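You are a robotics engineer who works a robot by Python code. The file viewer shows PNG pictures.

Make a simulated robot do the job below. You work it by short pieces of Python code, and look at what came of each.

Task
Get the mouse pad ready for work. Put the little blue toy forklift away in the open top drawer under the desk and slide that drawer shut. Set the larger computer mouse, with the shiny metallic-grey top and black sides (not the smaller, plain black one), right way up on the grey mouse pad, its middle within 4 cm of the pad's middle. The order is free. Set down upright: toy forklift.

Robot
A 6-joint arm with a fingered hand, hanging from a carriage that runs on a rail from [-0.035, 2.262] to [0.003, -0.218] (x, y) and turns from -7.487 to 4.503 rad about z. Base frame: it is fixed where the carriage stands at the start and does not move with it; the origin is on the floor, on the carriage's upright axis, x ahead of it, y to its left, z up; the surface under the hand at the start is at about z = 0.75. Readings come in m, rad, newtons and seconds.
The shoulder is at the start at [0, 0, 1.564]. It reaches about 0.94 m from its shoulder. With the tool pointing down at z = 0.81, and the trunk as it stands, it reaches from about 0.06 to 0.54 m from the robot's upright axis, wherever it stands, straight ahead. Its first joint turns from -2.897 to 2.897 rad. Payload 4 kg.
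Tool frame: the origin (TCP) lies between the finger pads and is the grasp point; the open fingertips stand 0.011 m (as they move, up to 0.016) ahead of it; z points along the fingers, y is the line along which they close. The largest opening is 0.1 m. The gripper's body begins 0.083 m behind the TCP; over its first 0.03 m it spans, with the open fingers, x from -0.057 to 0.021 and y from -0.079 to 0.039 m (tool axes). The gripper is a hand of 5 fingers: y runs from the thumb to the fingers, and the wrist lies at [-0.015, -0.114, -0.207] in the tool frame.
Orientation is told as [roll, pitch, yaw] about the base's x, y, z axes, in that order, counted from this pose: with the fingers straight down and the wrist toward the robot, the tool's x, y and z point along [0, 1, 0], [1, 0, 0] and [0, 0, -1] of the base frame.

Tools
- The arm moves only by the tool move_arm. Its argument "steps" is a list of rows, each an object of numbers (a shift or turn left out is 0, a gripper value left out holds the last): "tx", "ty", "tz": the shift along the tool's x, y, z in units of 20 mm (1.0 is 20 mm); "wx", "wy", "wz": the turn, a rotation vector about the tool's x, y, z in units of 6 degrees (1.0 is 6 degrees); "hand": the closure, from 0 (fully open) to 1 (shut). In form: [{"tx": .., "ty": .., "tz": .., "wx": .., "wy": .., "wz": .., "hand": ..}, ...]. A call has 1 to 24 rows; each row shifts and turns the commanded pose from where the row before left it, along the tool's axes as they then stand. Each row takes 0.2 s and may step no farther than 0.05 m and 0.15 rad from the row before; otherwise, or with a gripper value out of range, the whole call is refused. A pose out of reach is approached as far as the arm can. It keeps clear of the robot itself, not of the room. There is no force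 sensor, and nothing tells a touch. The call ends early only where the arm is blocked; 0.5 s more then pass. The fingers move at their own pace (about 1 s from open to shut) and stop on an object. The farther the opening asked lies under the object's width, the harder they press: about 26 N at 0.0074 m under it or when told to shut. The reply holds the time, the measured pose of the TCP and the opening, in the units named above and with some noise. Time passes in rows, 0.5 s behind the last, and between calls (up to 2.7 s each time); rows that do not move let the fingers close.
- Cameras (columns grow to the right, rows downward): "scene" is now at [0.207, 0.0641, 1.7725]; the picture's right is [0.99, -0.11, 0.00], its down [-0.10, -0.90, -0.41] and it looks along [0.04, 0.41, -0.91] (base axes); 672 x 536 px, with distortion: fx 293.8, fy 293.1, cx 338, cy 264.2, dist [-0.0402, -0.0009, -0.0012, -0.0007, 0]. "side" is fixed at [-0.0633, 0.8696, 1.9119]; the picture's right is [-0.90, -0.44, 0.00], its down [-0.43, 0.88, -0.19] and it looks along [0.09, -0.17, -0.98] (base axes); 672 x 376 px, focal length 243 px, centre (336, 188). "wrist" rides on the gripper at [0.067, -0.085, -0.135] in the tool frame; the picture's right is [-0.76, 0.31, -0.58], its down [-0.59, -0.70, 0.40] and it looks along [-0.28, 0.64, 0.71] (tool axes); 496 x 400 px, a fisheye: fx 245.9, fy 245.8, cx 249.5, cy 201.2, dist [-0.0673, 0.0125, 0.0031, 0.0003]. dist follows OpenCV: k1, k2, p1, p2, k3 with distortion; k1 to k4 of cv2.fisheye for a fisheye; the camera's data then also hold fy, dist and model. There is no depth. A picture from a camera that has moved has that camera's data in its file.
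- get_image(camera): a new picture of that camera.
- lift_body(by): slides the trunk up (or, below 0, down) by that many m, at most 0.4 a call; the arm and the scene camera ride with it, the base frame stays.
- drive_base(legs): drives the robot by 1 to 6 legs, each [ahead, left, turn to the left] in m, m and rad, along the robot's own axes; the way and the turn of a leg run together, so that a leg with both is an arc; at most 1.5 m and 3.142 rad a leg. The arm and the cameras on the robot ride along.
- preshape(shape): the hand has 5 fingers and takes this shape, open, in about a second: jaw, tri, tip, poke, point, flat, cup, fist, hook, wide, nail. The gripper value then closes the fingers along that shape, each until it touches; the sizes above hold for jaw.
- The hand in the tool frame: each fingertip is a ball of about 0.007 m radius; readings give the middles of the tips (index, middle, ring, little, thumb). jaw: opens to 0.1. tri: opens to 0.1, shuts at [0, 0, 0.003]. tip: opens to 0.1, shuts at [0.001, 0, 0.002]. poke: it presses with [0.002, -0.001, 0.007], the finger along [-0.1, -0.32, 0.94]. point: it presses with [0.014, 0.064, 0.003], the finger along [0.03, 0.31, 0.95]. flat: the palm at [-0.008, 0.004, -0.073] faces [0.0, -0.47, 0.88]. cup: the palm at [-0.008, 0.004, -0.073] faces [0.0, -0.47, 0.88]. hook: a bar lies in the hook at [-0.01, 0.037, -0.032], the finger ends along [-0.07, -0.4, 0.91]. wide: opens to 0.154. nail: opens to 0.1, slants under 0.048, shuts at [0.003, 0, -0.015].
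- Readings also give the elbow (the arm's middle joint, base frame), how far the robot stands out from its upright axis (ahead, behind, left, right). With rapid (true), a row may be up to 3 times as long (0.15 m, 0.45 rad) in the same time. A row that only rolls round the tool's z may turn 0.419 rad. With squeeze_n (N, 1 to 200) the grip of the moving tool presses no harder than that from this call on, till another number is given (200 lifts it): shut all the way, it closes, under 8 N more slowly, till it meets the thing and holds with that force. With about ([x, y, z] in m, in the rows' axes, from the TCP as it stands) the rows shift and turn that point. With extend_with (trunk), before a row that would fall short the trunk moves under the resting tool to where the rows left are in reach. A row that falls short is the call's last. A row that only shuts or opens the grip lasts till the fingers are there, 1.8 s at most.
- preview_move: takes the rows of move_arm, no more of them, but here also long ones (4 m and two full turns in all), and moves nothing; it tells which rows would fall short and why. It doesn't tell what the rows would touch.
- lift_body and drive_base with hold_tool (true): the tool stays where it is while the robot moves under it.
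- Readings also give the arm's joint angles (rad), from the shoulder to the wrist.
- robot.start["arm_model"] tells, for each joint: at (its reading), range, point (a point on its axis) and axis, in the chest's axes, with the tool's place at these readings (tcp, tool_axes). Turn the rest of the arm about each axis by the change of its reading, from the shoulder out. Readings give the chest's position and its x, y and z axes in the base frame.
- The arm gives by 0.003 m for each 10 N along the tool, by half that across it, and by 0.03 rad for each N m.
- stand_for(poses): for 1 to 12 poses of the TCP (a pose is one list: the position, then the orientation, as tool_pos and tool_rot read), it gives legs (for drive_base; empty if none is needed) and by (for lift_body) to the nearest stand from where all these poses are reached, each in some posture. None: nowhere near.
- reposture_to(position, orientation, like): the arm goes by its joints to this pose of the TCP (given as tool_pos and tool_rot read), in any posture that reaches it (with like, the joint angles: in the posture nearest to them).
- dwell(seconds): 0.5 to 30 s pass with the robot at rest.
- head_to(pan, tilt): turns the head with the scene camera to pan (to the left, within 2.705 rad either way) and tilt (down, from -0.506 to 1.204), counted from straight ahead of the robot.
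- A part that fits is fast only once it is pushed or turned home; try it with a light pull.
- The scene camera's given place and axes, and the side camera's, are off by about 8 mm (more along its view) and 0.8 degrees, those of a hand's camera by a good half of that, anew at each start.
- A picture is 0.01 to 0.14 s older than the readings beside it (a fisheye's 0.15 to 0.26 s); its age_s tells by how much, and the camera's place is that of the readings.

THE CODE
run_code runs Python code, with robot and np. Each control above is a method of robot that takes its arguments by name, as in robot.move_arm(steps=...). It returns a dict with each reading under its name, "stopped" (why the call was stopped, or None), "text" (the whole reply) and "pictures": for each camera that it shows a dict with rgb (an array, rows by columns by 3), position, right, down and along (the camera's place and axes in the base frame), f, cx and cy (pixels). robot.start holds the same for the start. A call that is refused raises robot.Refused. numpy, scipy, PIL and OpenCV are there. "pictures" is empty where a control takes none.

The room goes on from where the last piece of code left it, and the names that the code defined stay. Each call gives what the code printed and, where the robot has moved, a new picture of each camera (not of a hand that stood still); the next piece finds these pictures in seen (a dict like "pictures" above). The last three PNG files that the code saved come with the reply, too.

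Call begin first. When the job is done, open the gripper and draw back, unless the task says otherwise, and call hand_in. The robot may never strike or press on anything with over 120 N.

Request:
begin()

```text
The code runs in /workdir/runs/start0.
time: 0.0
tool_pos: [-0.1598, 0.4513, 0.9287]
tool_rot: [0.0, -0.001, 0.0]
gripper_width: 0.0995
shape: jaw
fingertips: [[0.0067, 0.0547, -0.0003], [-0.0112, 0.0565, 0.0043], [-0.0277, 0.0574, -0.0002], [-0.0428, 0.0527, -0.021], [-0.0002, -0.0572, 0.0033]]
joint angles: [0.908, -1.161, 0.0, 0.632, -0.756, 0.808, -1.395]
elbow: [-0.2011, 0.2579, 1.3815]
trunk travel left (down, up): [-0.596, 0.004]
robot x, y, heading: [0.0039, -0.0031, -0.002]
stands out: [0.27, 0.361, 0.536, 0.099]
chest position: [0.0002, 0.0, 1.5646]
chest axes: [[1.0, 0.0, 0.0], [0.0, 1.0, 0.0], [0.0, 0.0, 1.0]]
head pan, tilt: [1.463, 1.143]
at 0 s; pictures: scene, wrist, side
```

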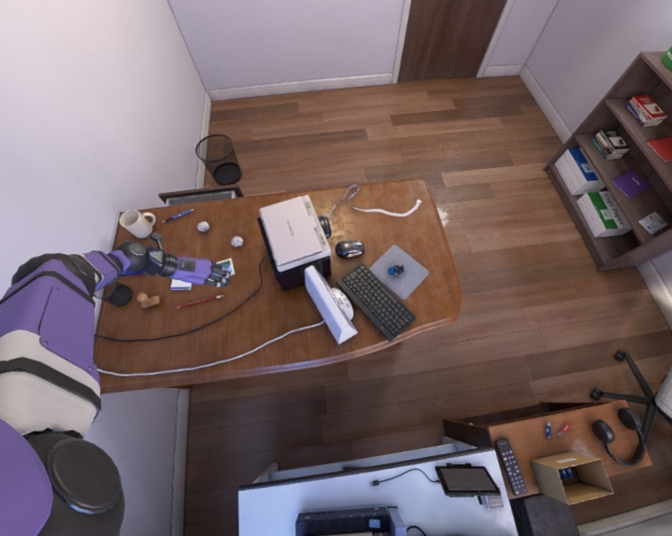

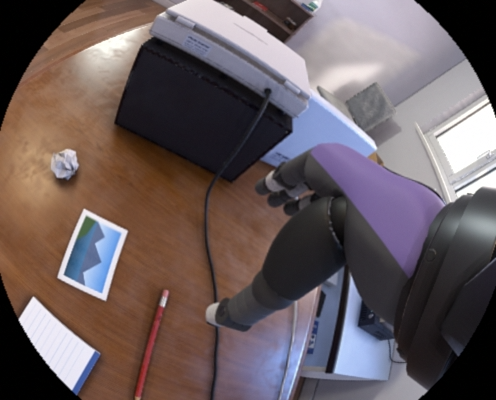

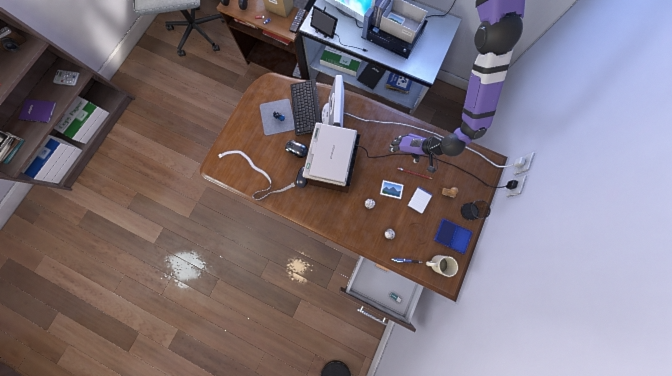

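```python
import numpy as np, json
from PIL import Image
s=robot.start
for k,v in s.items():
    if k not in('pictures',): print(k, v)
for c,p in s['pictures'].items():
    print(c,{k:v for k,v in p.items() if k!='rgb'})
def save(rgb,name,box=None,sc=3):
    im=Image.fromarray(np.asarray(rgb).astype(np.uint8))
    if box: im=im.crop(box)
    im=im.resize((int(im.width*sc),int(im.height*sc)),Image.LANCZOS)
    im.save(name)
save(s['pictures']['scene']['rgb'],'a.png',(240,170,480,360),5)
save(s['pictures']['side']['rgb'],'b.png',(190,50,530,350),4)
print([m for m in dir(robot) if not m.startswith('_')])
```

```text
stopped None
text time: 0.0
tool_pos: [-0.1598, 0.4513, 0.9287]
tool_rot: [0.0, -0.001, 0.0]
gripper_width: 0.0995
shape: jaw
fingertips: [[0.0067, 0.0547, -0.0003], [-0.0112, 0.0565, 0.0043], [-0.0277, 0.0574, -0.0002], [-0.0428, 0.0527, -0.021], [-0.0002, -0.0572, 0.0033]]
joint angles: [0.908, -1.161, 0.0, 0.632, -0.756, 0.808, -1.395]
elbow: [-0.2011, 0.2579, 1.3815]
trunk travel left (down, up): [-0.596, 0.004]
robot x, y, heading: [0.0039, -0.0031, -0.002]
stands out: [0.27, 0.361, 0.536, 0.099]
chest position: [0.0002, 0.0, 1.5646]
chest axes: [[1.0, 0.0, 0.0], [0.0, 1.0, 0.0], [0.0, 0.0, 1.0]]
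head pan, tilt: [1.463, 1.143]
time 0.0
tool_pos [-0.1598, 0.4513, 0.9287]
tool_rot [0.0, -0.001, 0.0]
gripper_width 0.0995
shape jaw
fingertips [[0.0067, 0.0547, -0.0003], [-0.0112, 0.0565, 0.0043], [-0.0277, 0.0574, -0.0002], [-0.0428, 0.0527, -0.021], [-0.0002, -0.0572, 0.0033]]
joint angles [0.908, -1.161, 0.0, 0.632, -0.756, 0.808, -1.395]
elbow [-0.2011, 0.2579, 1.3815]
trunk travel left (down, up) [-0.596, 0.004]
robot x, y, heading [0.0039, -0.0031, -0.002]
stands out [0.27, 0.361, 0.536, 0.099]
chest position [0.0002, 0.0, 1.5646]
chest axes [[1.0, 0.0, 0.0], [0.0, 1.0, 0.0], [0.0, 0.0, 1.0]]
head pan, tilt [1.463, 1.143]
arm_model {'at': [0.90705, -1.15995, 0.0, 0.63094, -0.75625, 0.80861, -1.39434], 'range': [[-2.86234, 2.86234], [-1.15192, 2.16421], [0.0, 0.0], [0.03491, 2.56563], [-1.46608, 1.46608], [-2.00713, 2.00713], [-3.00197, 3.00197]], 'point': [[0.0, 0.0, 0.1028], [0.0, 0.0, 0.0], [-0.0629, 0.0804, -0.0444], [-0.2004, 0.2562, -0.1826], [-0.298, 0.381, -0.3792], [-0.2735, 0.4366, -0.4283], [-0.2313, 0.4366, -0.4842]], 'axis': [[0.0, 0.0, -1.0], [-0.7877, -0.6161, 0.0], [0.0, 0.0, 0.0], [-0.7877, -0.6161, 0.0], [-0.5319, 0.68, 0.5047], [-0.7863, -0.1754, -0.5924], [0.6017, -0.0002, -0.7987]], 'slides': [False, False, False, False, False, False, False], 'tcp': [-0.1593, 0.4516, -0.6352], 'tool_axes': [[0.0003, 1.0, -0.0001], [1.0, -0.0003, -0.0001], [-0.0001, -0.0001, -1.0]]}
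scene {'position': array([0.207 , 0.0641, 1.7725]), 'right': array([ 0.9942, -0.1077,  0.    ]), 'down': array([-0.098 , -0.9046, -0.4147]), 'along': array([ 0.0447,  0.4123, -0.9099]), 'f': 293.8, 'cx': 338.0, 'cy': 264.2, 'fy': 293.1, 'dist': array([-0.0402, -0.0009, -0.0012, -0.0007,  0.    ]), 'model': 'radial', 'age_s': 0.023}
wrist {'position': array([-0.2458,  0.5192,  1.0627]), 'right': array([ 0.3072, -0.7577,  0.5757]), 'down': array([-0.7027, -0.5886, -0.3996]), 'along': array([ 0.6418, -0.2818, -0.7133]), 'f': 245.9, 'cx': 249.5, 'cy': 201.2, 'fy': 245.8, 'dist': array([-0.0673,  0.0125,  0.0031,  0.0003]), 'model': 'fisheye', 'age_s': 0.22}
side {'position': array([-0.0633,  0.8696,  1.9119]), 'right': array([-0.8975, -0.441 ,  0.    ]), 'down': array([-0.4328,  0.8807, -0.1927]), 'along': array([ 0.085 , -0.1729, -0.9813]), 'f': 243.2, 'cx': 336.0, 'cy': 188.0, 'age_s': 0.064}
['Refused', 'start']
at 0 s; pictures: a.png, b.png
```

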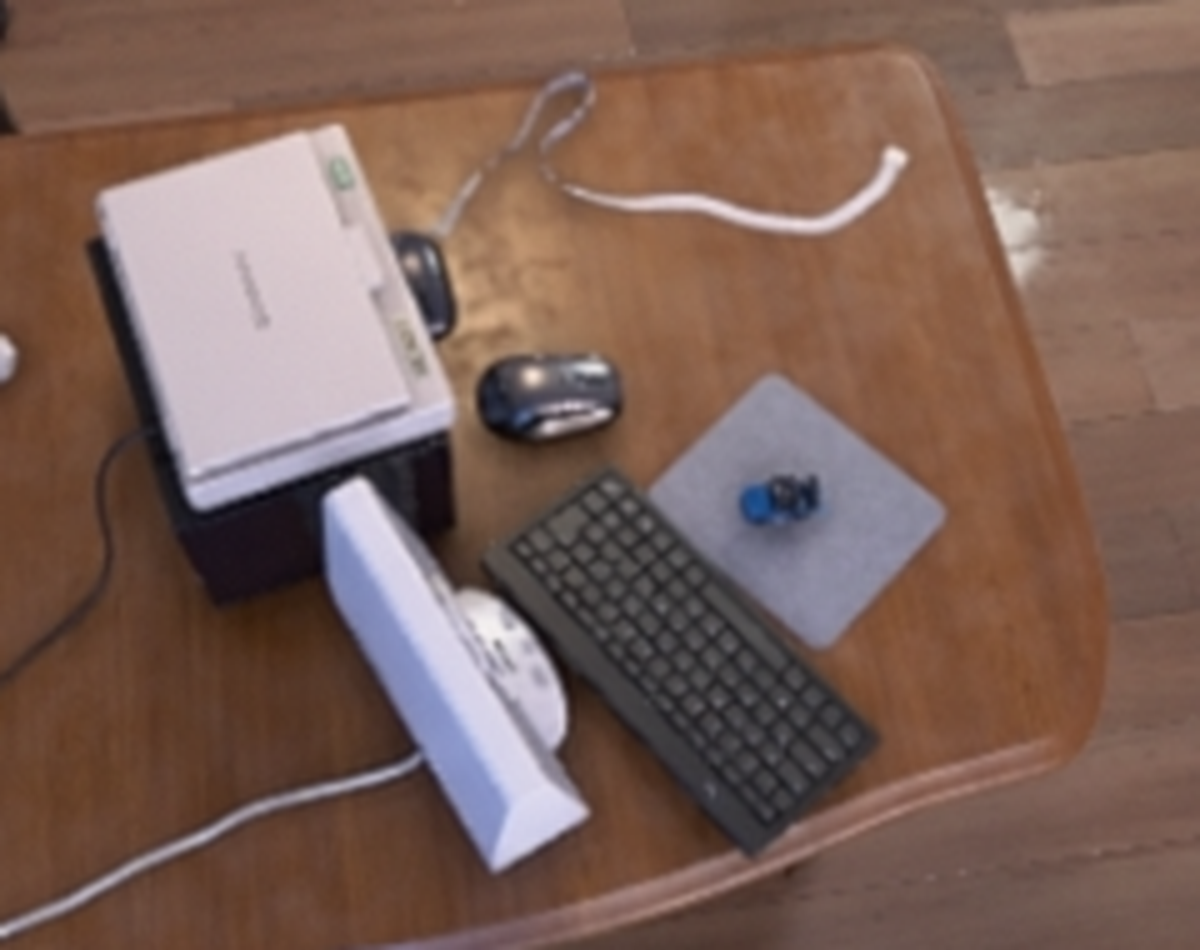

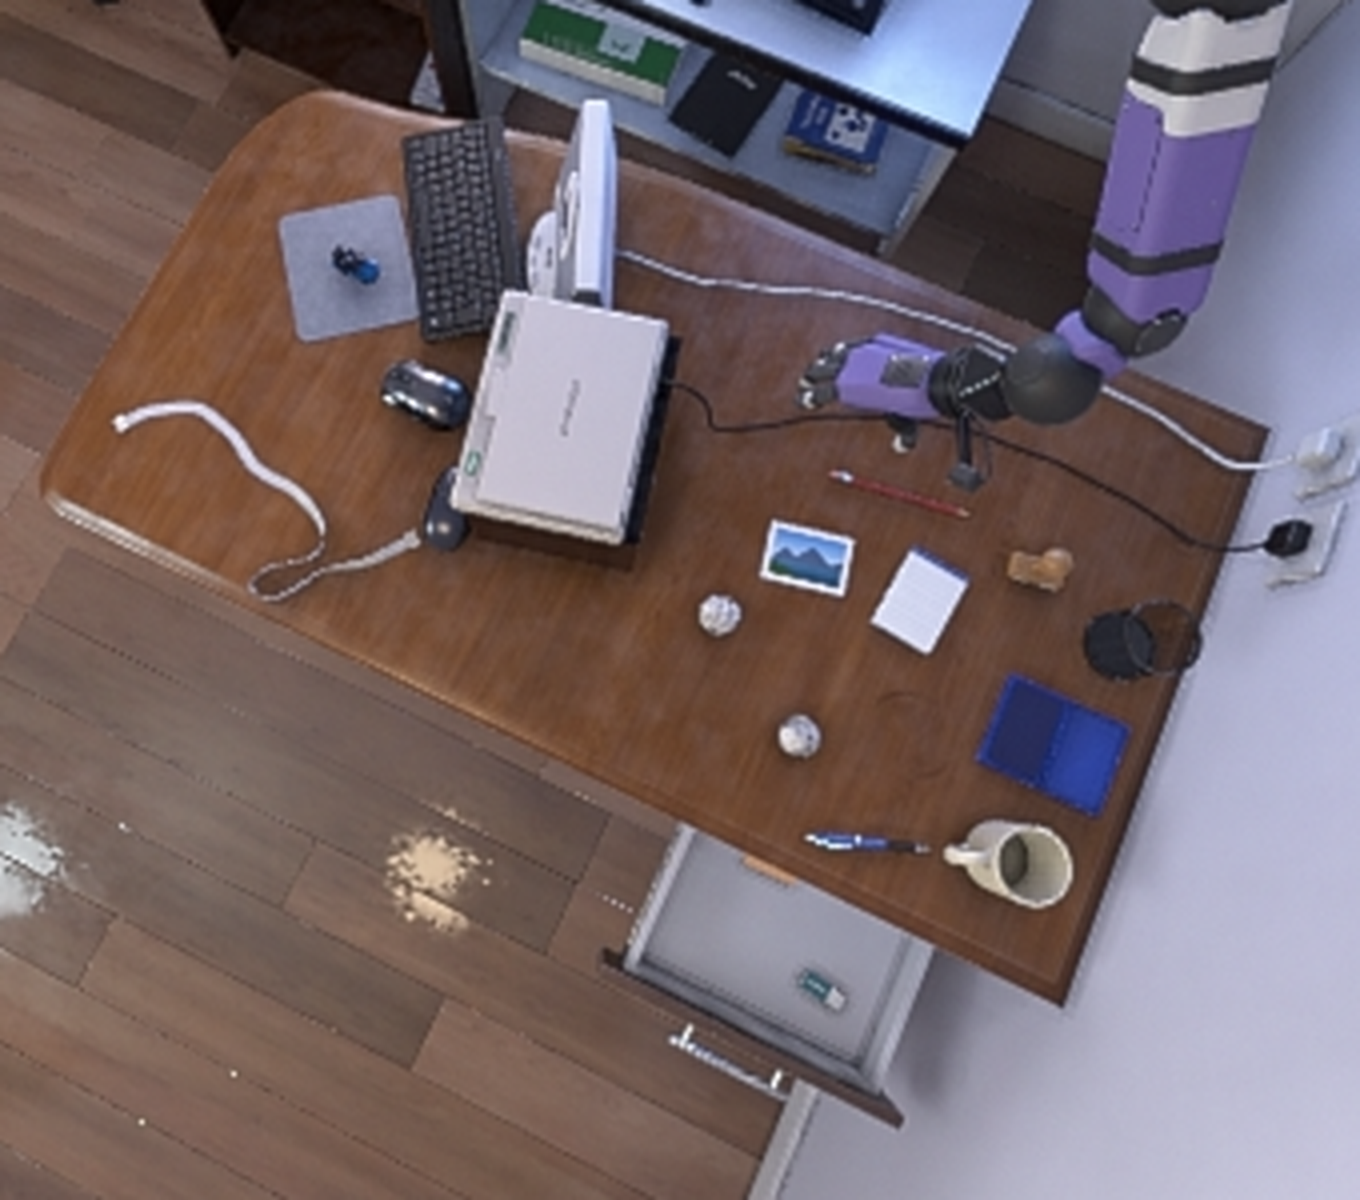

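```python
import cv2
from scipy.spatial.transform import Rotation as Rot
np.set_printoptions(precision=4,suppress=True)
def ray(p,u,v):
    f=p['f'];fy=p.get('fy',f)
    K=np.array([[f,0,p['cx']],[0,fy,p['cy']],[0,0,1.]])
    pt=np.array([[[u,v]]],float)
    m=p.get('model')
    if m=='fisheye':
        x,y=cv2.fisheye.undistortPoints(pt,K,np.array(p['dist'],float).reshape(4,1))[0,0]
    elif m=='radial':
        x,y=cv2.undistortPoints(pt,K,np.array(p['dist'],float))[0,0]
    else:
        x,y=(u-p['cx'])/f,(v-p['cy'])/fy
    d=x*np.array(p['right'])+y*np.array(p['down'])+np.array(p['along'])
    return np.array(p['position'],float),d/np.linalg.norm(d)
def onz(p,u,v,z):
    o,d=ray(p,u,v); return o+d*(z-o[2])/d[2]
def proj(p,X):
    X=np.atleast_2d(np.array(X,float))-np.array(p['position'])
    c=np.stack([X@p['right'],X@p['down'],X@p['along']],1)
    f=p['f'];fy=p.get('fy',f)
    K=np.array([[f,0,p['cx']],[0,fy,p['cy']],[0,0,1.]])
    m=p.get('model')
    if m=='fisheye':
        r=np.hypot(c[:,0],c[:,1]);th=np.arctan2(r,c[:,2]);k=p['dist']
        td=th*(1+k[0]*th**2+k[1]*th**4+k[2]*th**6+k[3]*th**8)
        s=td/np.maximum(r,1e-9)
        return np.stack([f*c[:,0]*s+p['cx'],fy*c[:,1]*s+p['cy']],1)
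    d=np.array(p['dist'],float) if m=='radial' else np.zeros(5)
    return cv2.projectPoints(c,np.zeros(3),np.zeros(3),K,d)[0][:,0]
def tri(*obs):
    A=np.zeros((3,3));b=np.zeros(3);rs=[]
    for p,u,v in obs:
        o,d=ray(p,u,v);M=np.eye(3)-np.outer(d,d);A+=M;b+=M@o;rs.append((o,M))
    X=np.linalg.solve(A,b)
    return X,[round(float(np.linalg.norm(M@(X-o))),4) for o,M in rs]
S0=robot.start['pictures']['scene'];D0=robot.start['pictures']['side'];W0=robot.start['pictures']['wrist']
def sa(x,y): return (S0,240+x/5-0.4,170+y/5-0.4)
def sb(x,y): return (D0,190+x/4-0.375,50+y/4-0.375)
for n,a,b in [('pad1',(772,370),(300,342)),('pad2',(948,515),(277,215)),('pad3',(822,652),(397,193)),('fork',(757,503),(367,270)),('mouse',(548,395),(425,393)),('cable end',(897,157),(120,423)),
  ('printer c1',(340,125),(450,503)),('printer c2',(98,197),(622,540)),('printer c3',(195,508),(668,322)),('printer c4',(452,415),(503,292)),('mon1',(360,478),(600,305)),('mon2',(497,870),(607,100))]:
    print(n,tri(sa(*a),sb(*b)))
print('ball',tri((S0,237,241),sb(720,614)),tri((S0,203,227),sb(799,736)))
for n,b in [('desk corner',(1062,1003)),('desk corner2',(1268,430)),('edge',(680,820)),('edge',(935,942)),('far',(45,490))]:
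    print(n,onz(*sb(*b),0.75))
print('drawer front', tri((S0,159,194),sb(902,1125)), tri((S0,238,186),sb(604,955)))
save(S0['rgb'],'a.png',(100,120,280,320),5)
save(D0['rgb'],'b.png',(320,230,460,350),8)
```

```text
pad1 (array([0.4799, 0.5834, 0.7657]), [0.0031, 0.0031])
pad2 (array([0.5874, 0.4463, 0.7716]), [0.0016, 0.0016])
pad3 (array([0.4689, 0.3511, 0.7706]), [0.0059, 0.0059])
fork (array([0.4438, 0.4665, 0.7824]), [0.003, 0.003])
mouse (array([0.3036, 0.5761, 0.7747]), [0.0022, 0.0022])
cable end (array([0.6251, 0.7738, 0.7653]), [0.0012, 0.0012])
printer c1 (array([0.1696, 0.7138, 0.9462]), [0.0018, 0.0018])
printer c2 (array([-0.0015,  0.6719,  0.9446]), [0.0054, 0.0054])
printer c3 (array([0.0581, 0.4354, 0.9407]), [0.0055, 0.0055])
printer c4 (array([0.2263, 0.4821, 0.9439]), [0.0007, 0.0007])
mon1 (array([0.1474, 0.4469, 0.9277]), [0.0187, 0.0187])
mon2 (array([0.23  , 0.2049, 0.9152]), [0.0053, 0.0053])
ball (array([-0.1342,  0.664 ,  0.7606]), [0.0059, 0.0059]) (array([-0.279 ,  0.7521,  0.7505]), [0.005, 0.005])
desk corner [-0.6653  0.8892  0.75  ]
desk corner2 [-0.658   0.1482  0.75  ]
edge [-0.199   0.8983  0.75  ]
edge [-0.5138  0.892   0.75  ]
far [0.6706 0.8872 0.75  ]
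drawer front (array([-0.6307,  1.1226,  0.5463]), [0.0079, 0.0079]) (array([-0.1998,  1.1   ,  0.5758]), [0.0031, 0.0031])
at 0 s; pictures: a.png, b.png
```

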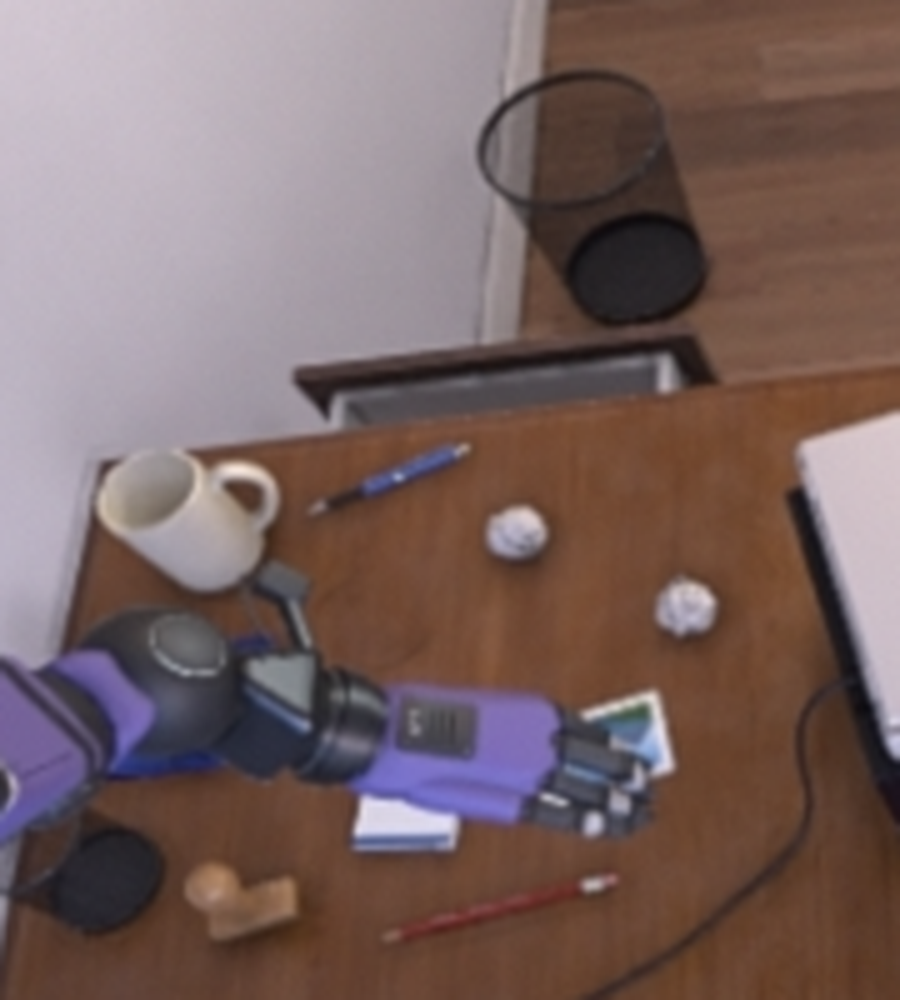

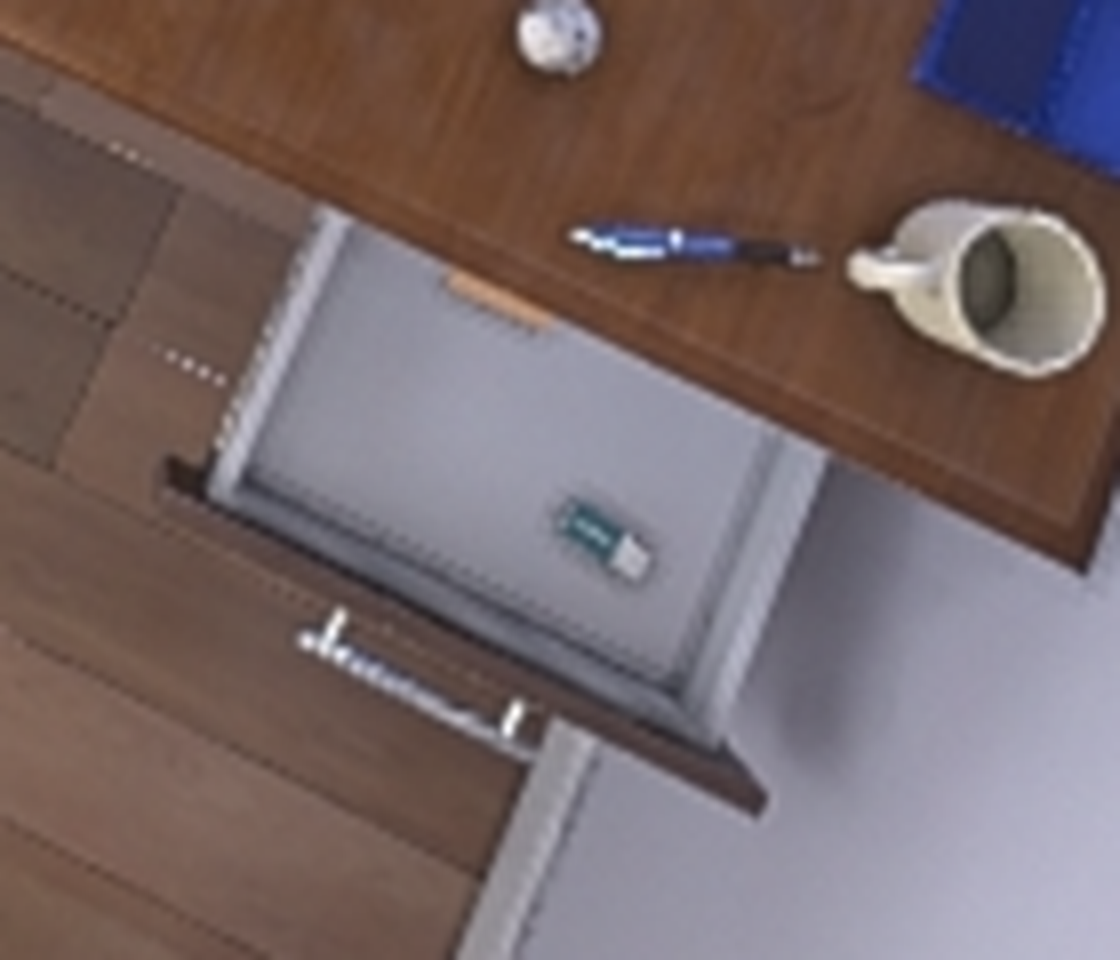

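```python
AM=robot.start['arm_model']
q0=np.array(AM['at']);PT=np.array(AM['point']);AX=np.array(AM['axis']);RG=np.array(AM['range'])
TCP0=np.array(AM['tcp']);TA0=np.array(AM['tool_axes']).T
u_,_,vt_=np.linalg.svd(TA0);TA0=u_@vt_
R0=np.array([[0,1,0],[1,0,0],[0,0,-1.]]).T
def rpy2R(r): return Rot.from_euler('xyz',r).as_matrix()@R0
def R2rpy(R): return Rot.from_matrix(R@R0.T).as_euler('xyz')
def fk(q,cp=np.array([0,0,1.5646]),yaw=0.):
    R=Rot.from_euler('z',yaw).as_matrix();t=np.array(cp,float);pts=[]
    for i in range(7):
        pts.append(R@PT[i]+t)
        if i==2: continue
        a=AX[i]/np.linalg.norm(AX[i])
        Ri=Rot.from_rotvec(a*(q[i]-q0[i])).as_matrix()
        t=t+R@(PT[i]-Ri@PT[i]);R=R@Ri
    return R@TCP0+t,R@TA0,np.array(pts)
from scipy.optimize import least_squares
IDX=[0,1,3,4,5,6]
def ik(p,R,cp,yaw,seed):
    def f(x):
        q=np.zeros(7);q[IDX]=x
        P,RR,_=fk(q,cp,yaw)
        return np.r_[P-p,0.3*Rot.from_matrix(RR@R.T).as_rotvec()]
    lo=RG[IDX,0];hi=RG[IDX,1]
    r=least_squares(f,np.clip(np.array(seed)[IDX],lo+1e-3,hi-1e-3),bounds=(lo,hi),max_nfev=60)
    q=np.zeros(7);q[IDX]=r.x
    return q,np.linalg.norm(r.fun)
def ikall(p,R,cp,yaw,n=25):
    rng=np.random.default_rng(0);out=[]
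    for k in range(n):
        q,e=ik(np.array(p),R,cp,yaw,rng.uniform(RG[:,0],RG[:,1]))
        if e<1e-3 and not any(np.abs(q-o).max()<0.05 for o in out): out.append(q)
    return out
def margin(q): return np.minimum(q-RG[:,0],RG[:,1]-q)[IDX].min()
print(fk(q0))
print(fk(np.zeros(7)))
import time
t=time.time()
for name,p,r in [('mouse',[0.31,0.576,0.77],[0,0,-np.pi/2]),('pad',[0.48,0.465,0.77],[0,0,-np.pi/2])]:
  for cy in (0.5,0.8):
    for cz in (1.56,1.4):
        for q in ikall(p,rpy2R(r),[-0.01,cy,cz],0,14):
            print(name,cy,cz,q.round(2),round(margin(q),2),fk(q,[-0.01,cy,cz])[2][[3,5]].round(2).tolist())
print(time.time()-t)
print(robot.stand_for(poses=[[0.31,0.576,0.77,0,0,-1.57],[0.48,0.465,0.77,0,0,-1.57],[0.48,0.465,0.95,0,0,-1.57]])['text'])
```

```text
(array([-0.1593,  0.4516,  0.9294]), array([[ 0.0003,  1.    , -0.0001],
       [ 1.    , -0.0003, -0.0001],
       [-0.0001, -0.0001, -1.    ]]), array([[ 0.    ,  0.    ,  1.6674],
       [ 0.    ,  0.    ,  1.5646],
       [-0.0629,  0.0804,  1.5202],
       [-0.2004,  0.2562,  1.382 ],
       [-0.298 ,  0.381 ,  1.1854],
       [-0.2735,  0.4366,  1.1363],
       [-0.2313,  0.4366,  1.0804]]))
(array([-0.0334,  0.015 ,  0.6317]), array([[-0.    ,  0.7986, -0.6019],
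       [ 1.    , -0.0001, -0.0001],
       [-0.0001, -0.6019, -0.7986]]), array([[ 0.    ,  0.    ,  1.6674],
       [ 0.    ,  0.    ,  1.5646],
       [-0.0001, -0.    ,  1.4533],
       [ 0.0375, -0.    ,  1.1935],
       [-0.0001, -0.    ,  0.9438],
       [-0.0001, -0.0001,  0.8657],
       [-0.0001, -0.    ,  0.7956]]))
mouse 0.5 1.56 [ 2.44 -0.6   0.    0.12 -0.72  0.8  -1.31] 0.09 [[0.13, 0.62, 1.23], [0.29, 0.69, 0.98]]
mouse 0.5 1.56 [ 2.46 -0.76  0.    0.46 -0.62  0.64 -1.18] 0.39 [[0.17, 0.64, 1.27], [0.29, 0.69, 0.98]]
mouse 0.8 1.56 [ 0.18  0.21  0.    0.66  0.78 -0.57  0.86] 0.62 [[0.1, 0.78, 1.2], [0.29, 0.69, 0.98]]
mouse 0.8 1.4 [ 0.11  0.04  0.    1.47  1.38 -0.92  0.1 ] 0.08 [[0.04, 0.79, 1.03], [0.29, 0.69, 0.98]]
pad 0.5 1.4 [-0.32  0.61  0.    0.55  1.33 -0.94  0.69] 0.14 [[0.22, 0.58, 1.12], [0.46, 0.58, 0.98]]
pad 0.8 1.4 [ 0.32  0.67  0.    0.48  0.85 -0.71  0.53] 0.45 [[0.24, 0.72, 1.13], [0.46, 0.58, 0.98]]
10.261749505996704
legs: None
by: None
at 0 s; pictures: scene, wrist, side
```

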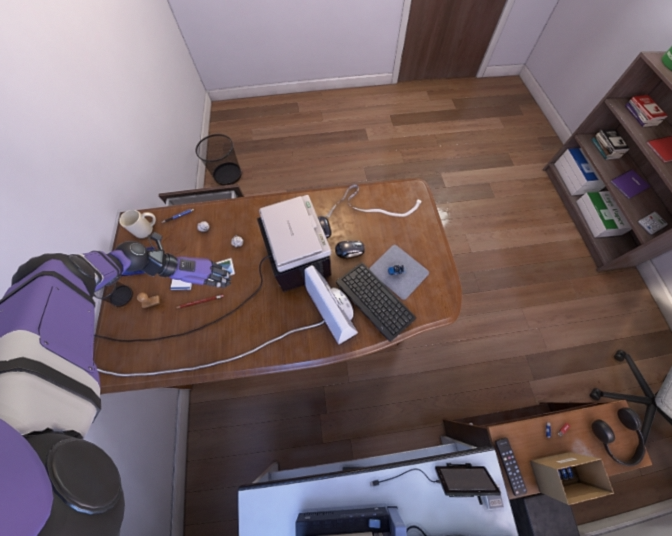

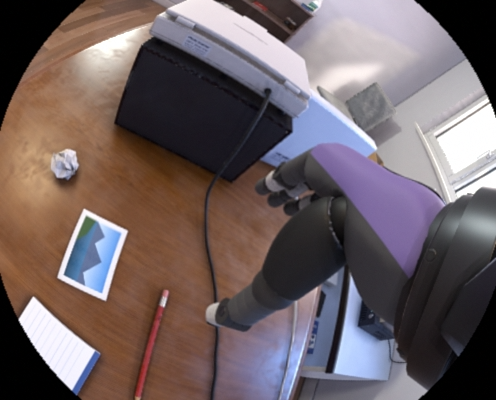

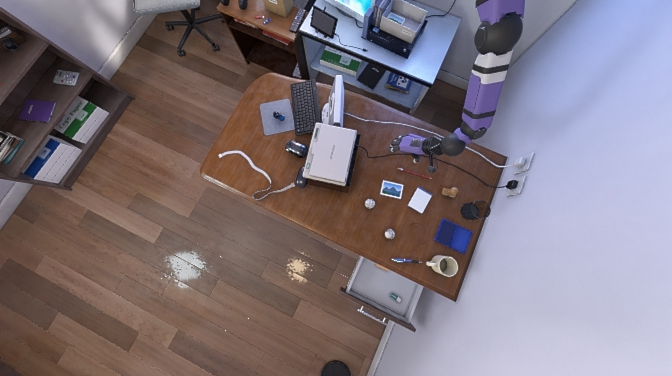

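```python
LOG=[]
def st(r,full=False):
    global cur
    if 'tool_pos' in r: cur=r
    print('stopped:',r.get('stopped'),'| t',r.get('time'),'pos',r.get('tool_pos'),'rot',r.get('tool_rot'),'w',r.get('gripper_width'),'\n   q',r.get('joint angles'),'base',r.get('robot x, y, heading'),'chest',r.get('chest position'),'head',r.get('head pan, tilt'))
    if full: print(r['text'])
    return r
def img(c):
    r=robot.get_image(camera=c); return r['pictures'][c]
r=st(robot.drive_base(legs=[[-0.007,0.45,0]]),True)
r=st(robot.head_to(pan=0.0,tilt=1.2))
S1=img('scene')
print({k:v for k,v in S1.items() if k!='rgb'})
c=proj(S1,[0.42,0.5,0.76])[0];print(c)
save(S1['rgb'],'a.png',(int(c[0]-90),int(c[1]-80),int(c[0]+90),int(c[1]+80)),6)
```

```text
stopped: None | t 2.8 pos [-0.1672, 0.9013, 0.9278] rot [0.0, -0.001, 0.0] w 0.0995 
   q [0.908, -1.159, 0.0, 0.63, -0.756, 0.808, -1.395] base [-0.0056, 0.4512, 0.0] chest [-0.0071, 0.45, 1.5644] head [1.463, 1.143]
time: 2.8
tool_pos: [-0.1672, 0.9013, 0.9278]
tool_rot: [0.0, -0.001, 0.0]
gripper_width: 0.0995
shape: jaw
fingertips: [[0.0067, 0.0547, -0.0003], [-0.0112, 0.0565, 0.0043], [-0.0277, 0.0574, -0.0002], [-0.0428, 0.0527, -0.021], [-0.0002, -0.0572, 0.0033]]
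joint angles: [0.908, -1.159, 0.0, 0.63, -0.756, 0.808, -1.395]
elbow: [-0.2061, 0.7067, 1.38]
trunk travel left (down, up): [-0.596, 0.004]
robot x, y, heading: [-0.0056, 0.4512, 0.0]
stands out: [0.27, 0.361, 0.536, 0.099]
chest position: [-0.0071, 0.45, 1.5644]
chest axes: [[1.0, 0.0, 0.0], [0.0, 1.0, 0.0], [0.0, 0.0, 1.0]]
head pan, tilt: [1.463, 1.143]
stopped: None | t 4.8 pos [-0.1666, 0.9019, 0.9277] rot [0.0, -0.001, 0.0] w 0.0995 
   q [0.908, -1.161, 0.0, 0.632, -0.756, 0.808, -1.395] base [-0.0056, 0.4516, 0.0] chest [-0.0071, 0.4504, 1.5644] head [0.002, 1.203]
{'position': array([0.2522, 0.4507, 1.7689]), 'right': array([ 0.0012, -1.    ,  0.    ]), 'down': array([-0.9327, -0.0011, -0.3608]), 'along': array([ 0.3608,  0.0004, -0.9327]), 'f': 293.8, 'cx': 338.0, 'cy': 264.2, 'fy': 293.1, 'dist': array([-0.0402, -0.0009, -0.0012, -0.0007,  0.    ]), 'model': 'radial', 'age_s': 0.042}
[323.6204 324.756 ]
at 5 s; pictures: scene, wrist, side, a.png
```

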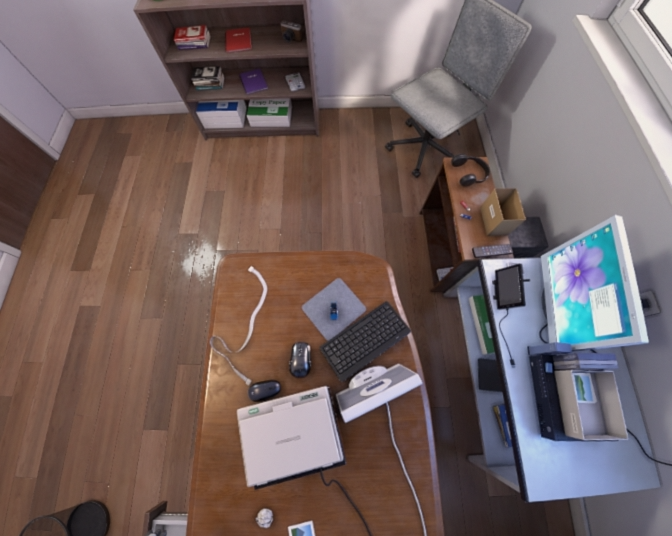

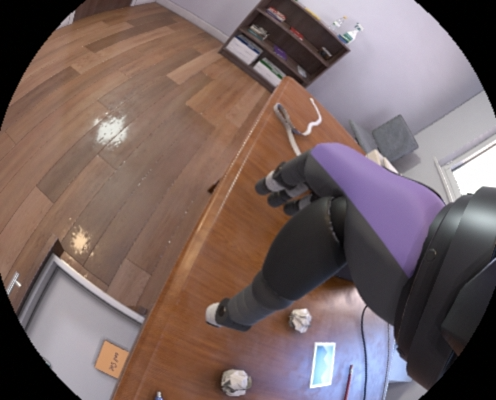

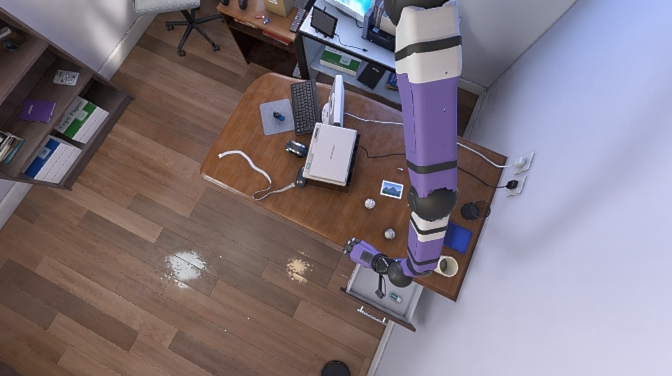

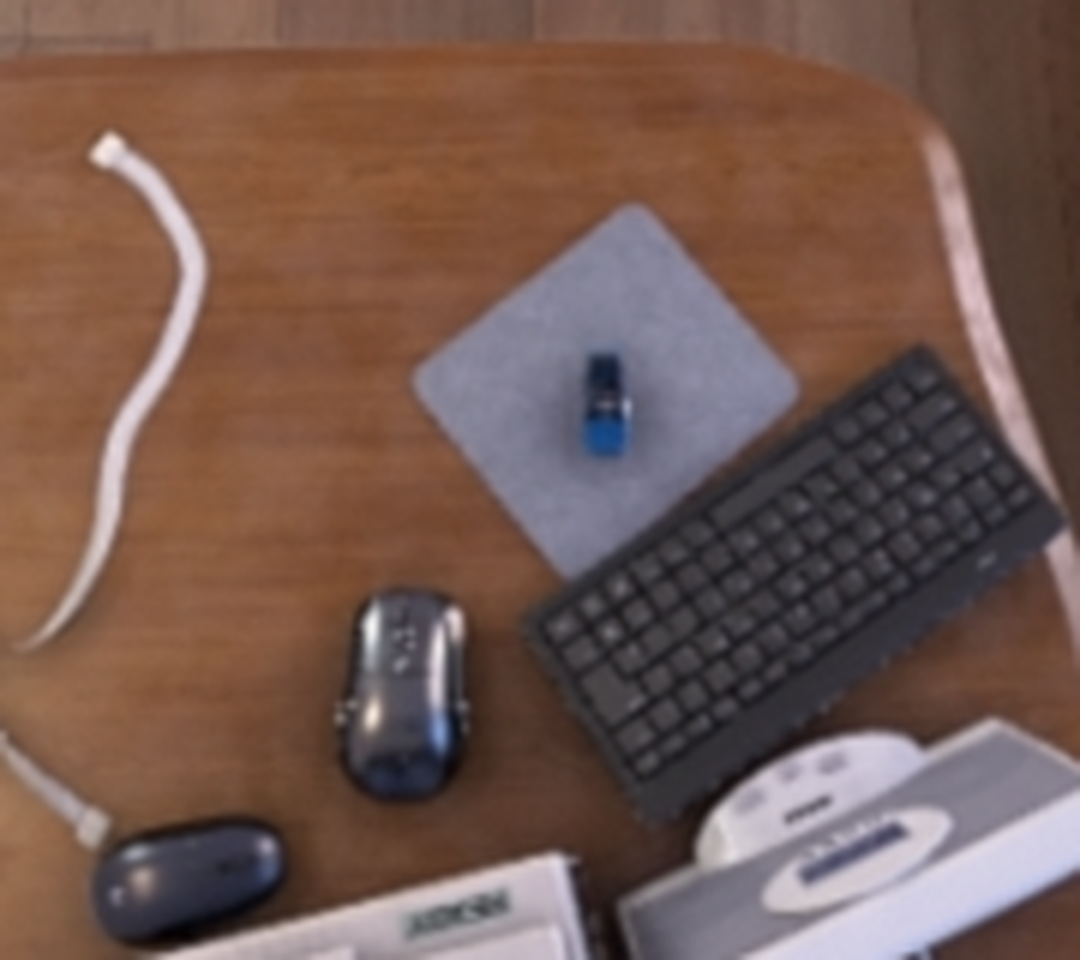

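```python
r=st(robot.drive_base(legs=[[-0.007,0.45,0]]))
S2=img('scene')
r=st(robot.drive_base(legs=[[-0.007,0.45,0]]))
r=st(robot.head_to(pan=-2.4,tilt=1.1))
S3=img('scene')
def crop(p,X,name,w=90,h=80,sc=6):
    c=proj(p,X)[0];box=(int(c[0]-w),int(c[1]-h),int(c[0]+w),int(c[1]+h))
    save(p['rgb'],name,box,sc);print(name,box,sc)
    return lambda x,y:(p,box[0]+(x+0.5)/sc-0.5,box[1]+(y+0.5)/sc-0.5)
c1=crop(S1,[0.42,0.5,0.76],'x.png')
c2=crop(S2,[0.42,0.5,0.76],'a.png')
c3=crop(S3,[-0.4,1.0,0.6],'b.png')
```

```text
stopped: None | t 7.6 pos [-0.1724, 1.3493, 0.9294] rot [0.0, -0.001, 0.0] w 0.0995 
   q [0.908, -1.159, 0.0, 0.63, -0.756, 0.808, -1.395] base [-0.0135, 0.9005, 0.001] chest [-0.013, 0.8974, 1.5635] head [0.002, 1.203]
stopped: None | t 10.4 pos [-0.1832, 1.7927, 0.9285] rot [0.001, 0.001, 0.006] w 0.0995 
   q [0.908, -1.159, 0.0, 0.63, -0.756, 0.808, -1.395] base [-0.0214, 1.3392, 0.01] chest [-0.02, 1.3426, 1.5638] head [0.002, 1.203]
stopped: None | t 13.0 pos [-0.1833, 1.794, 0.9292] rot [0.001, 0.001, 0.006] w 0.0995 
   q [0.908, -1.161, 0.0, 0.632, -0.756, 0.808, -1.395] base [-0.0214, 1.3396, 0.01] chest [-0.02, 1.3431, 1.5638] head [-2.398, 1.101]
x.png (233, 244, 413, 404) 6
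a.png (363, 242, 543, 402) 6
b.png (280, 185, 460, 345) 6
at 13 s; pictures: scene, wrist, side, x.png, a.png, b.png
```

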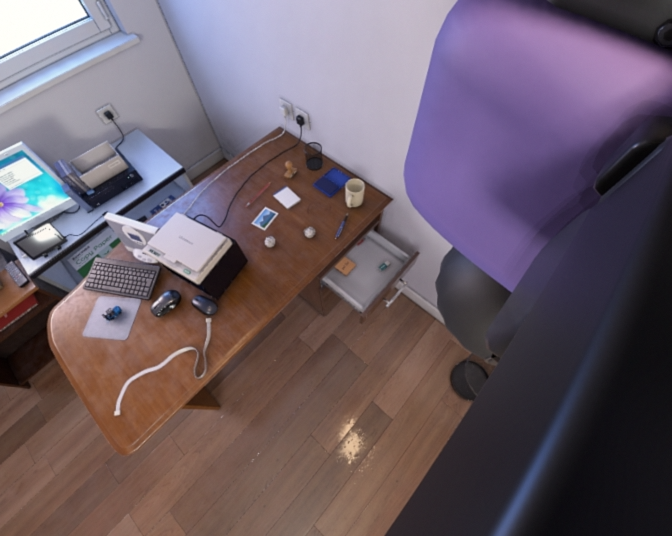

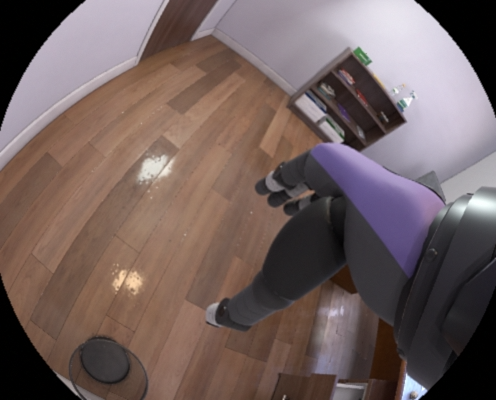

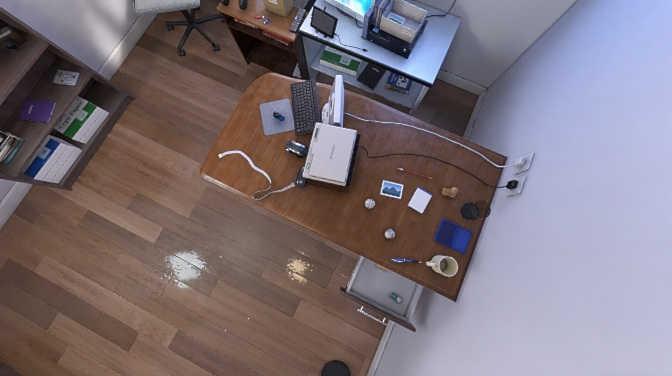

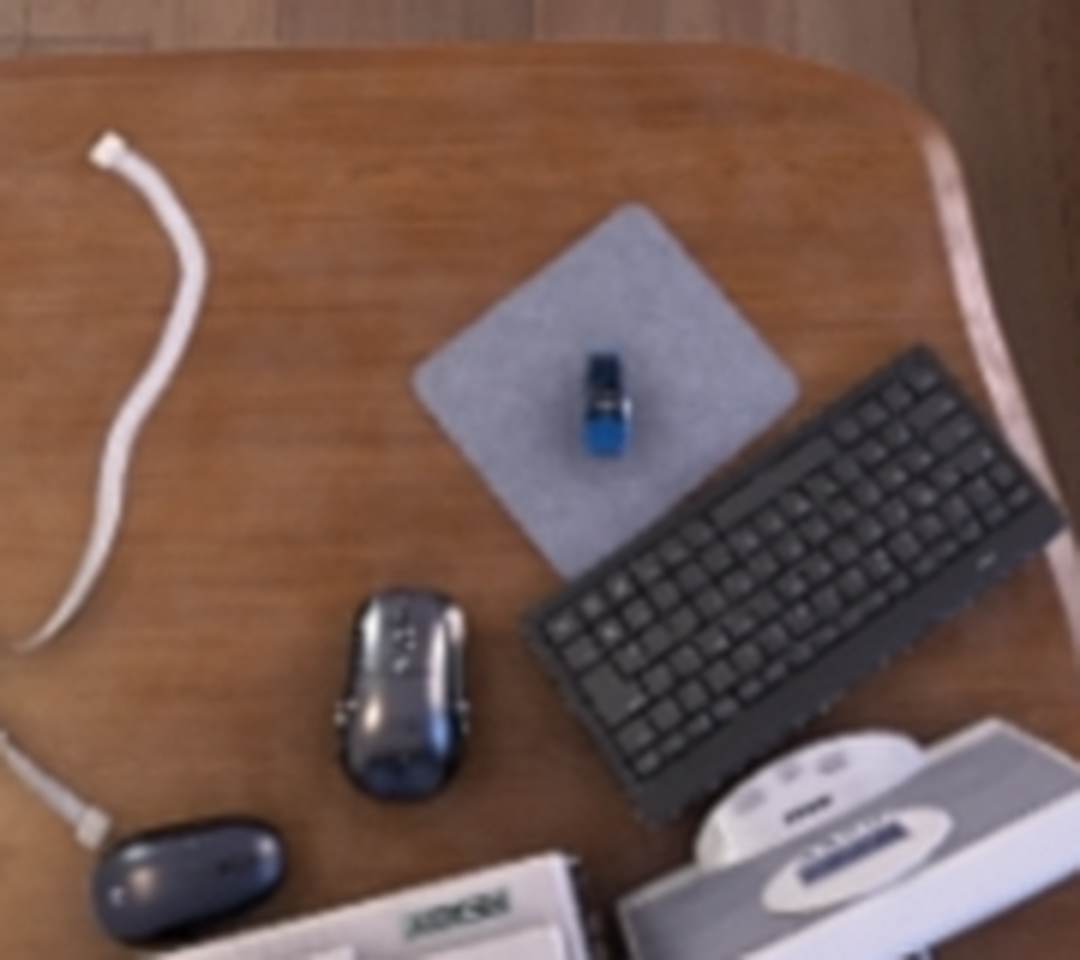

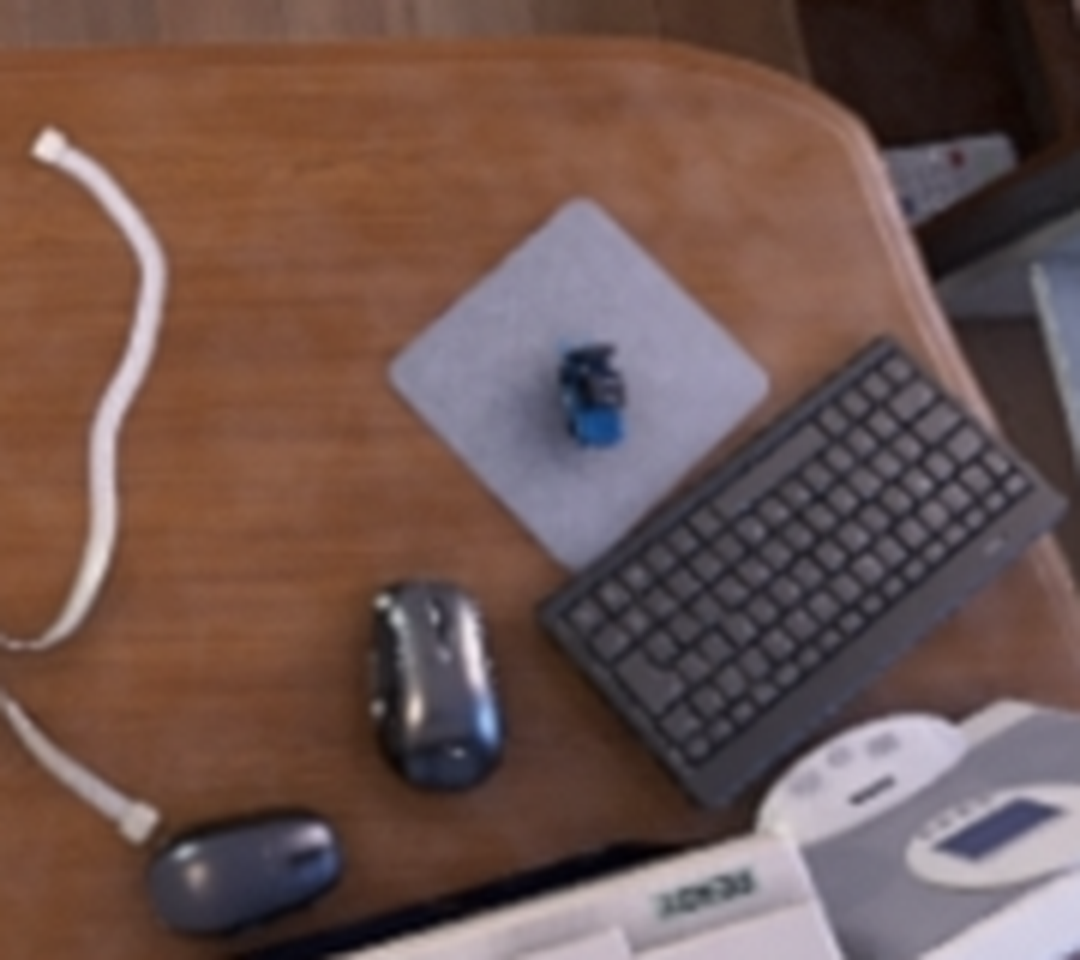

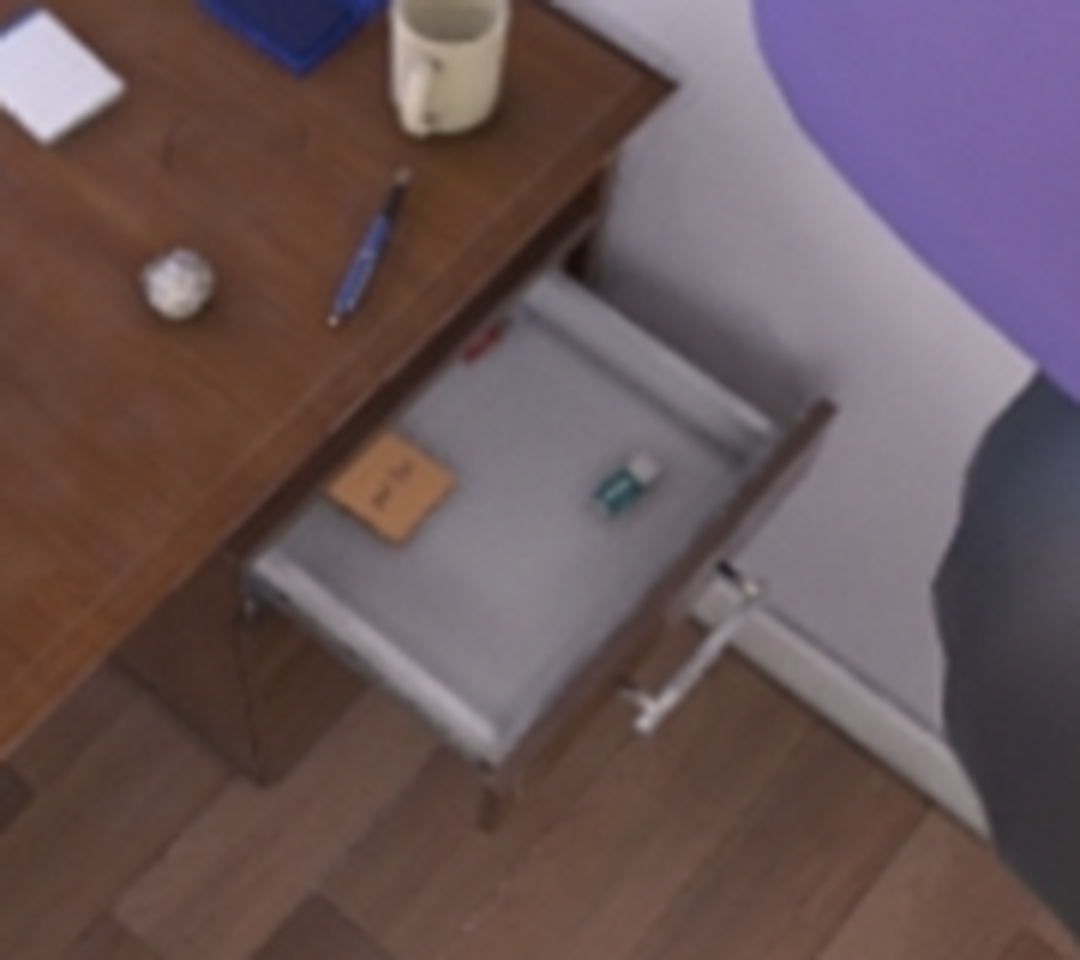

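```python
def sd(x,y): return (D0,320+(x+.5)/8-.5,230+(y+.5)/8-.5)
def s0(x,y): return (S0,100+(x+.5)/5-.5,120+(y+.5)/5-.5)
print('front top far', tri(c3(835,405),sd(760,818),s0(293,372)))
print('front top near', tri(c3(490,795),sd(163,478),s0(693,335)))
print('eraser', tri(c3(625,485),sd(603,540)))
print('handle a', tri(c3(645,725),sd(302,638)))
print('handle b', tri(c3(757,587),sd(508,738)))
print('side wall/front', tri(c3(503,755),sd(222,492),s0(667,357)))
print('side wall/front2', tri(c3(775,435),sd(722,740),s0(338,397)))
print('desk corner', tri(c3(678,87),sd(1087,575),s0(100,462)))
print('pen tip', tri(c3(333,322),sd(572,235),s0(468,447)))
print('note corner', tri(c3(400,547),sd(447,287)),tri(c3(455,485),sd(535,332)))
for n,a,b in [('padA',(412,382),(388,372)),('padB',(635,202),(583,196)),('padC',(802,390),(770,384)),('cable',(107,148),(48,144)),('fork rear',(605,437),(598,428)),('fork roof',(606,398),(605,388)),('mouse front',(408,590),(425,580)),('mouse rear',(400,800),(440,790)),('wheel',(402,635),(436,615)),('kb',(525,630),(537,612)),('kb2',(920,343),(887,337)),('printer',(565,855),(783,832))]:
    print(n,tri(c1(*a),c2(*b)), onz(*c1(*a),0.752))
```

```text
front top far (array([-0.6278,  1.118 ,  0.5581]), [0.0054, 0.0069, 0.0079])
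front top near (array([-0.2049,  1.1162,  0.5496]), [0.0047, 0.0067, 0.0027])
eraser (array([-0.4964,  1.022 ,  0.4905]), [0.0018, 0.0018])
handle a (array([-0.3353,  1.1651,  0.5153]), [0.0005, 0.0005])
handle b (array([-0.4813,  1.1591,  0.5206]), [0.0002, 0.0002])
side wall/front (array([-0.2403,  1.105 ,  0.5339]), [0.0007, 0.0052, 0.0046])
side wall/front2 (array([-0.5905,  1.0939,  0.5367]), [0.0032, 0.0107, 0.0097])
desk corner (array([-0.6718,  0.8916,  0.7258]), [0.0031, 0.0081, 0.0068])
pen tip (array([-0.3321,  0.8519,  0.7456]), [0.0014, 0.0058, 0.0054])
note corner (array([-0.3366,  0.9189,  0.4695]), [0.0012, 0.0012]) (array([-0.4017,  0.919 ,  0.4872]), [0.0004, 0.0004])
padA (array([0.4868, 0.5808, 0.7489]), [0.0034, 0.0034]) [0.4826 0.5802 0.752 ]
padB (array([0.5967, 0.4496, 0.7533]), [0.0026, 0.0026]) [0.5944 0.4496 0.752 ]
padC (array([0.4804, 0.3514, 0.7488]), [0.0015, 0.0015]) [0.4781 0.3517 0.752 ]
cable (array([0.633 , 0.777 , 0.7479]), [0.0024, 0.0024]) [0.6289 0.7754 0.752 ]
fork rear (array([0.4502, 0.4667, 0.7654]), [0.0024, 0.0024]) [0.4504 0.4668 0.752 ]
fork roof (array([0.4698, 0.466 , 0.7812]), [0.0028, 0.0028]) [0.4733 0.4664 0.752 ]
mouse front (array([0.3647, 0.576 , 0.7618]), [0.0026, 0.0026]) [0.3632 0.5771 0.752 ]
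mouse rear (array([0.2533, 0.5766, 0.7519]), [0.002, 0.002]) [0.2513 0.5766 0.752 ]
wheel (array([0.3415, 0.5766, 0.7763]), [0.0051, 0.0051]) [0.3385 0.5794 0.752 ]
kb (array([0.3458, 0.5109, 0.7521]), [0.0044, 0.0044]) [0.3414 0.5108 0.752 ]
kb2 (array([0.505 , 0.2829, 0.7636]), [0.0015, 0.0015]) [0.5063 0.2809 0.752 ]
printer (array([0.2312, 0.4804, 0.9338]), [0.0025, 0.0025]) [0.2236 0.4867 0.752 ]
at 13 s; pictures: none, as the robot has not moved
```

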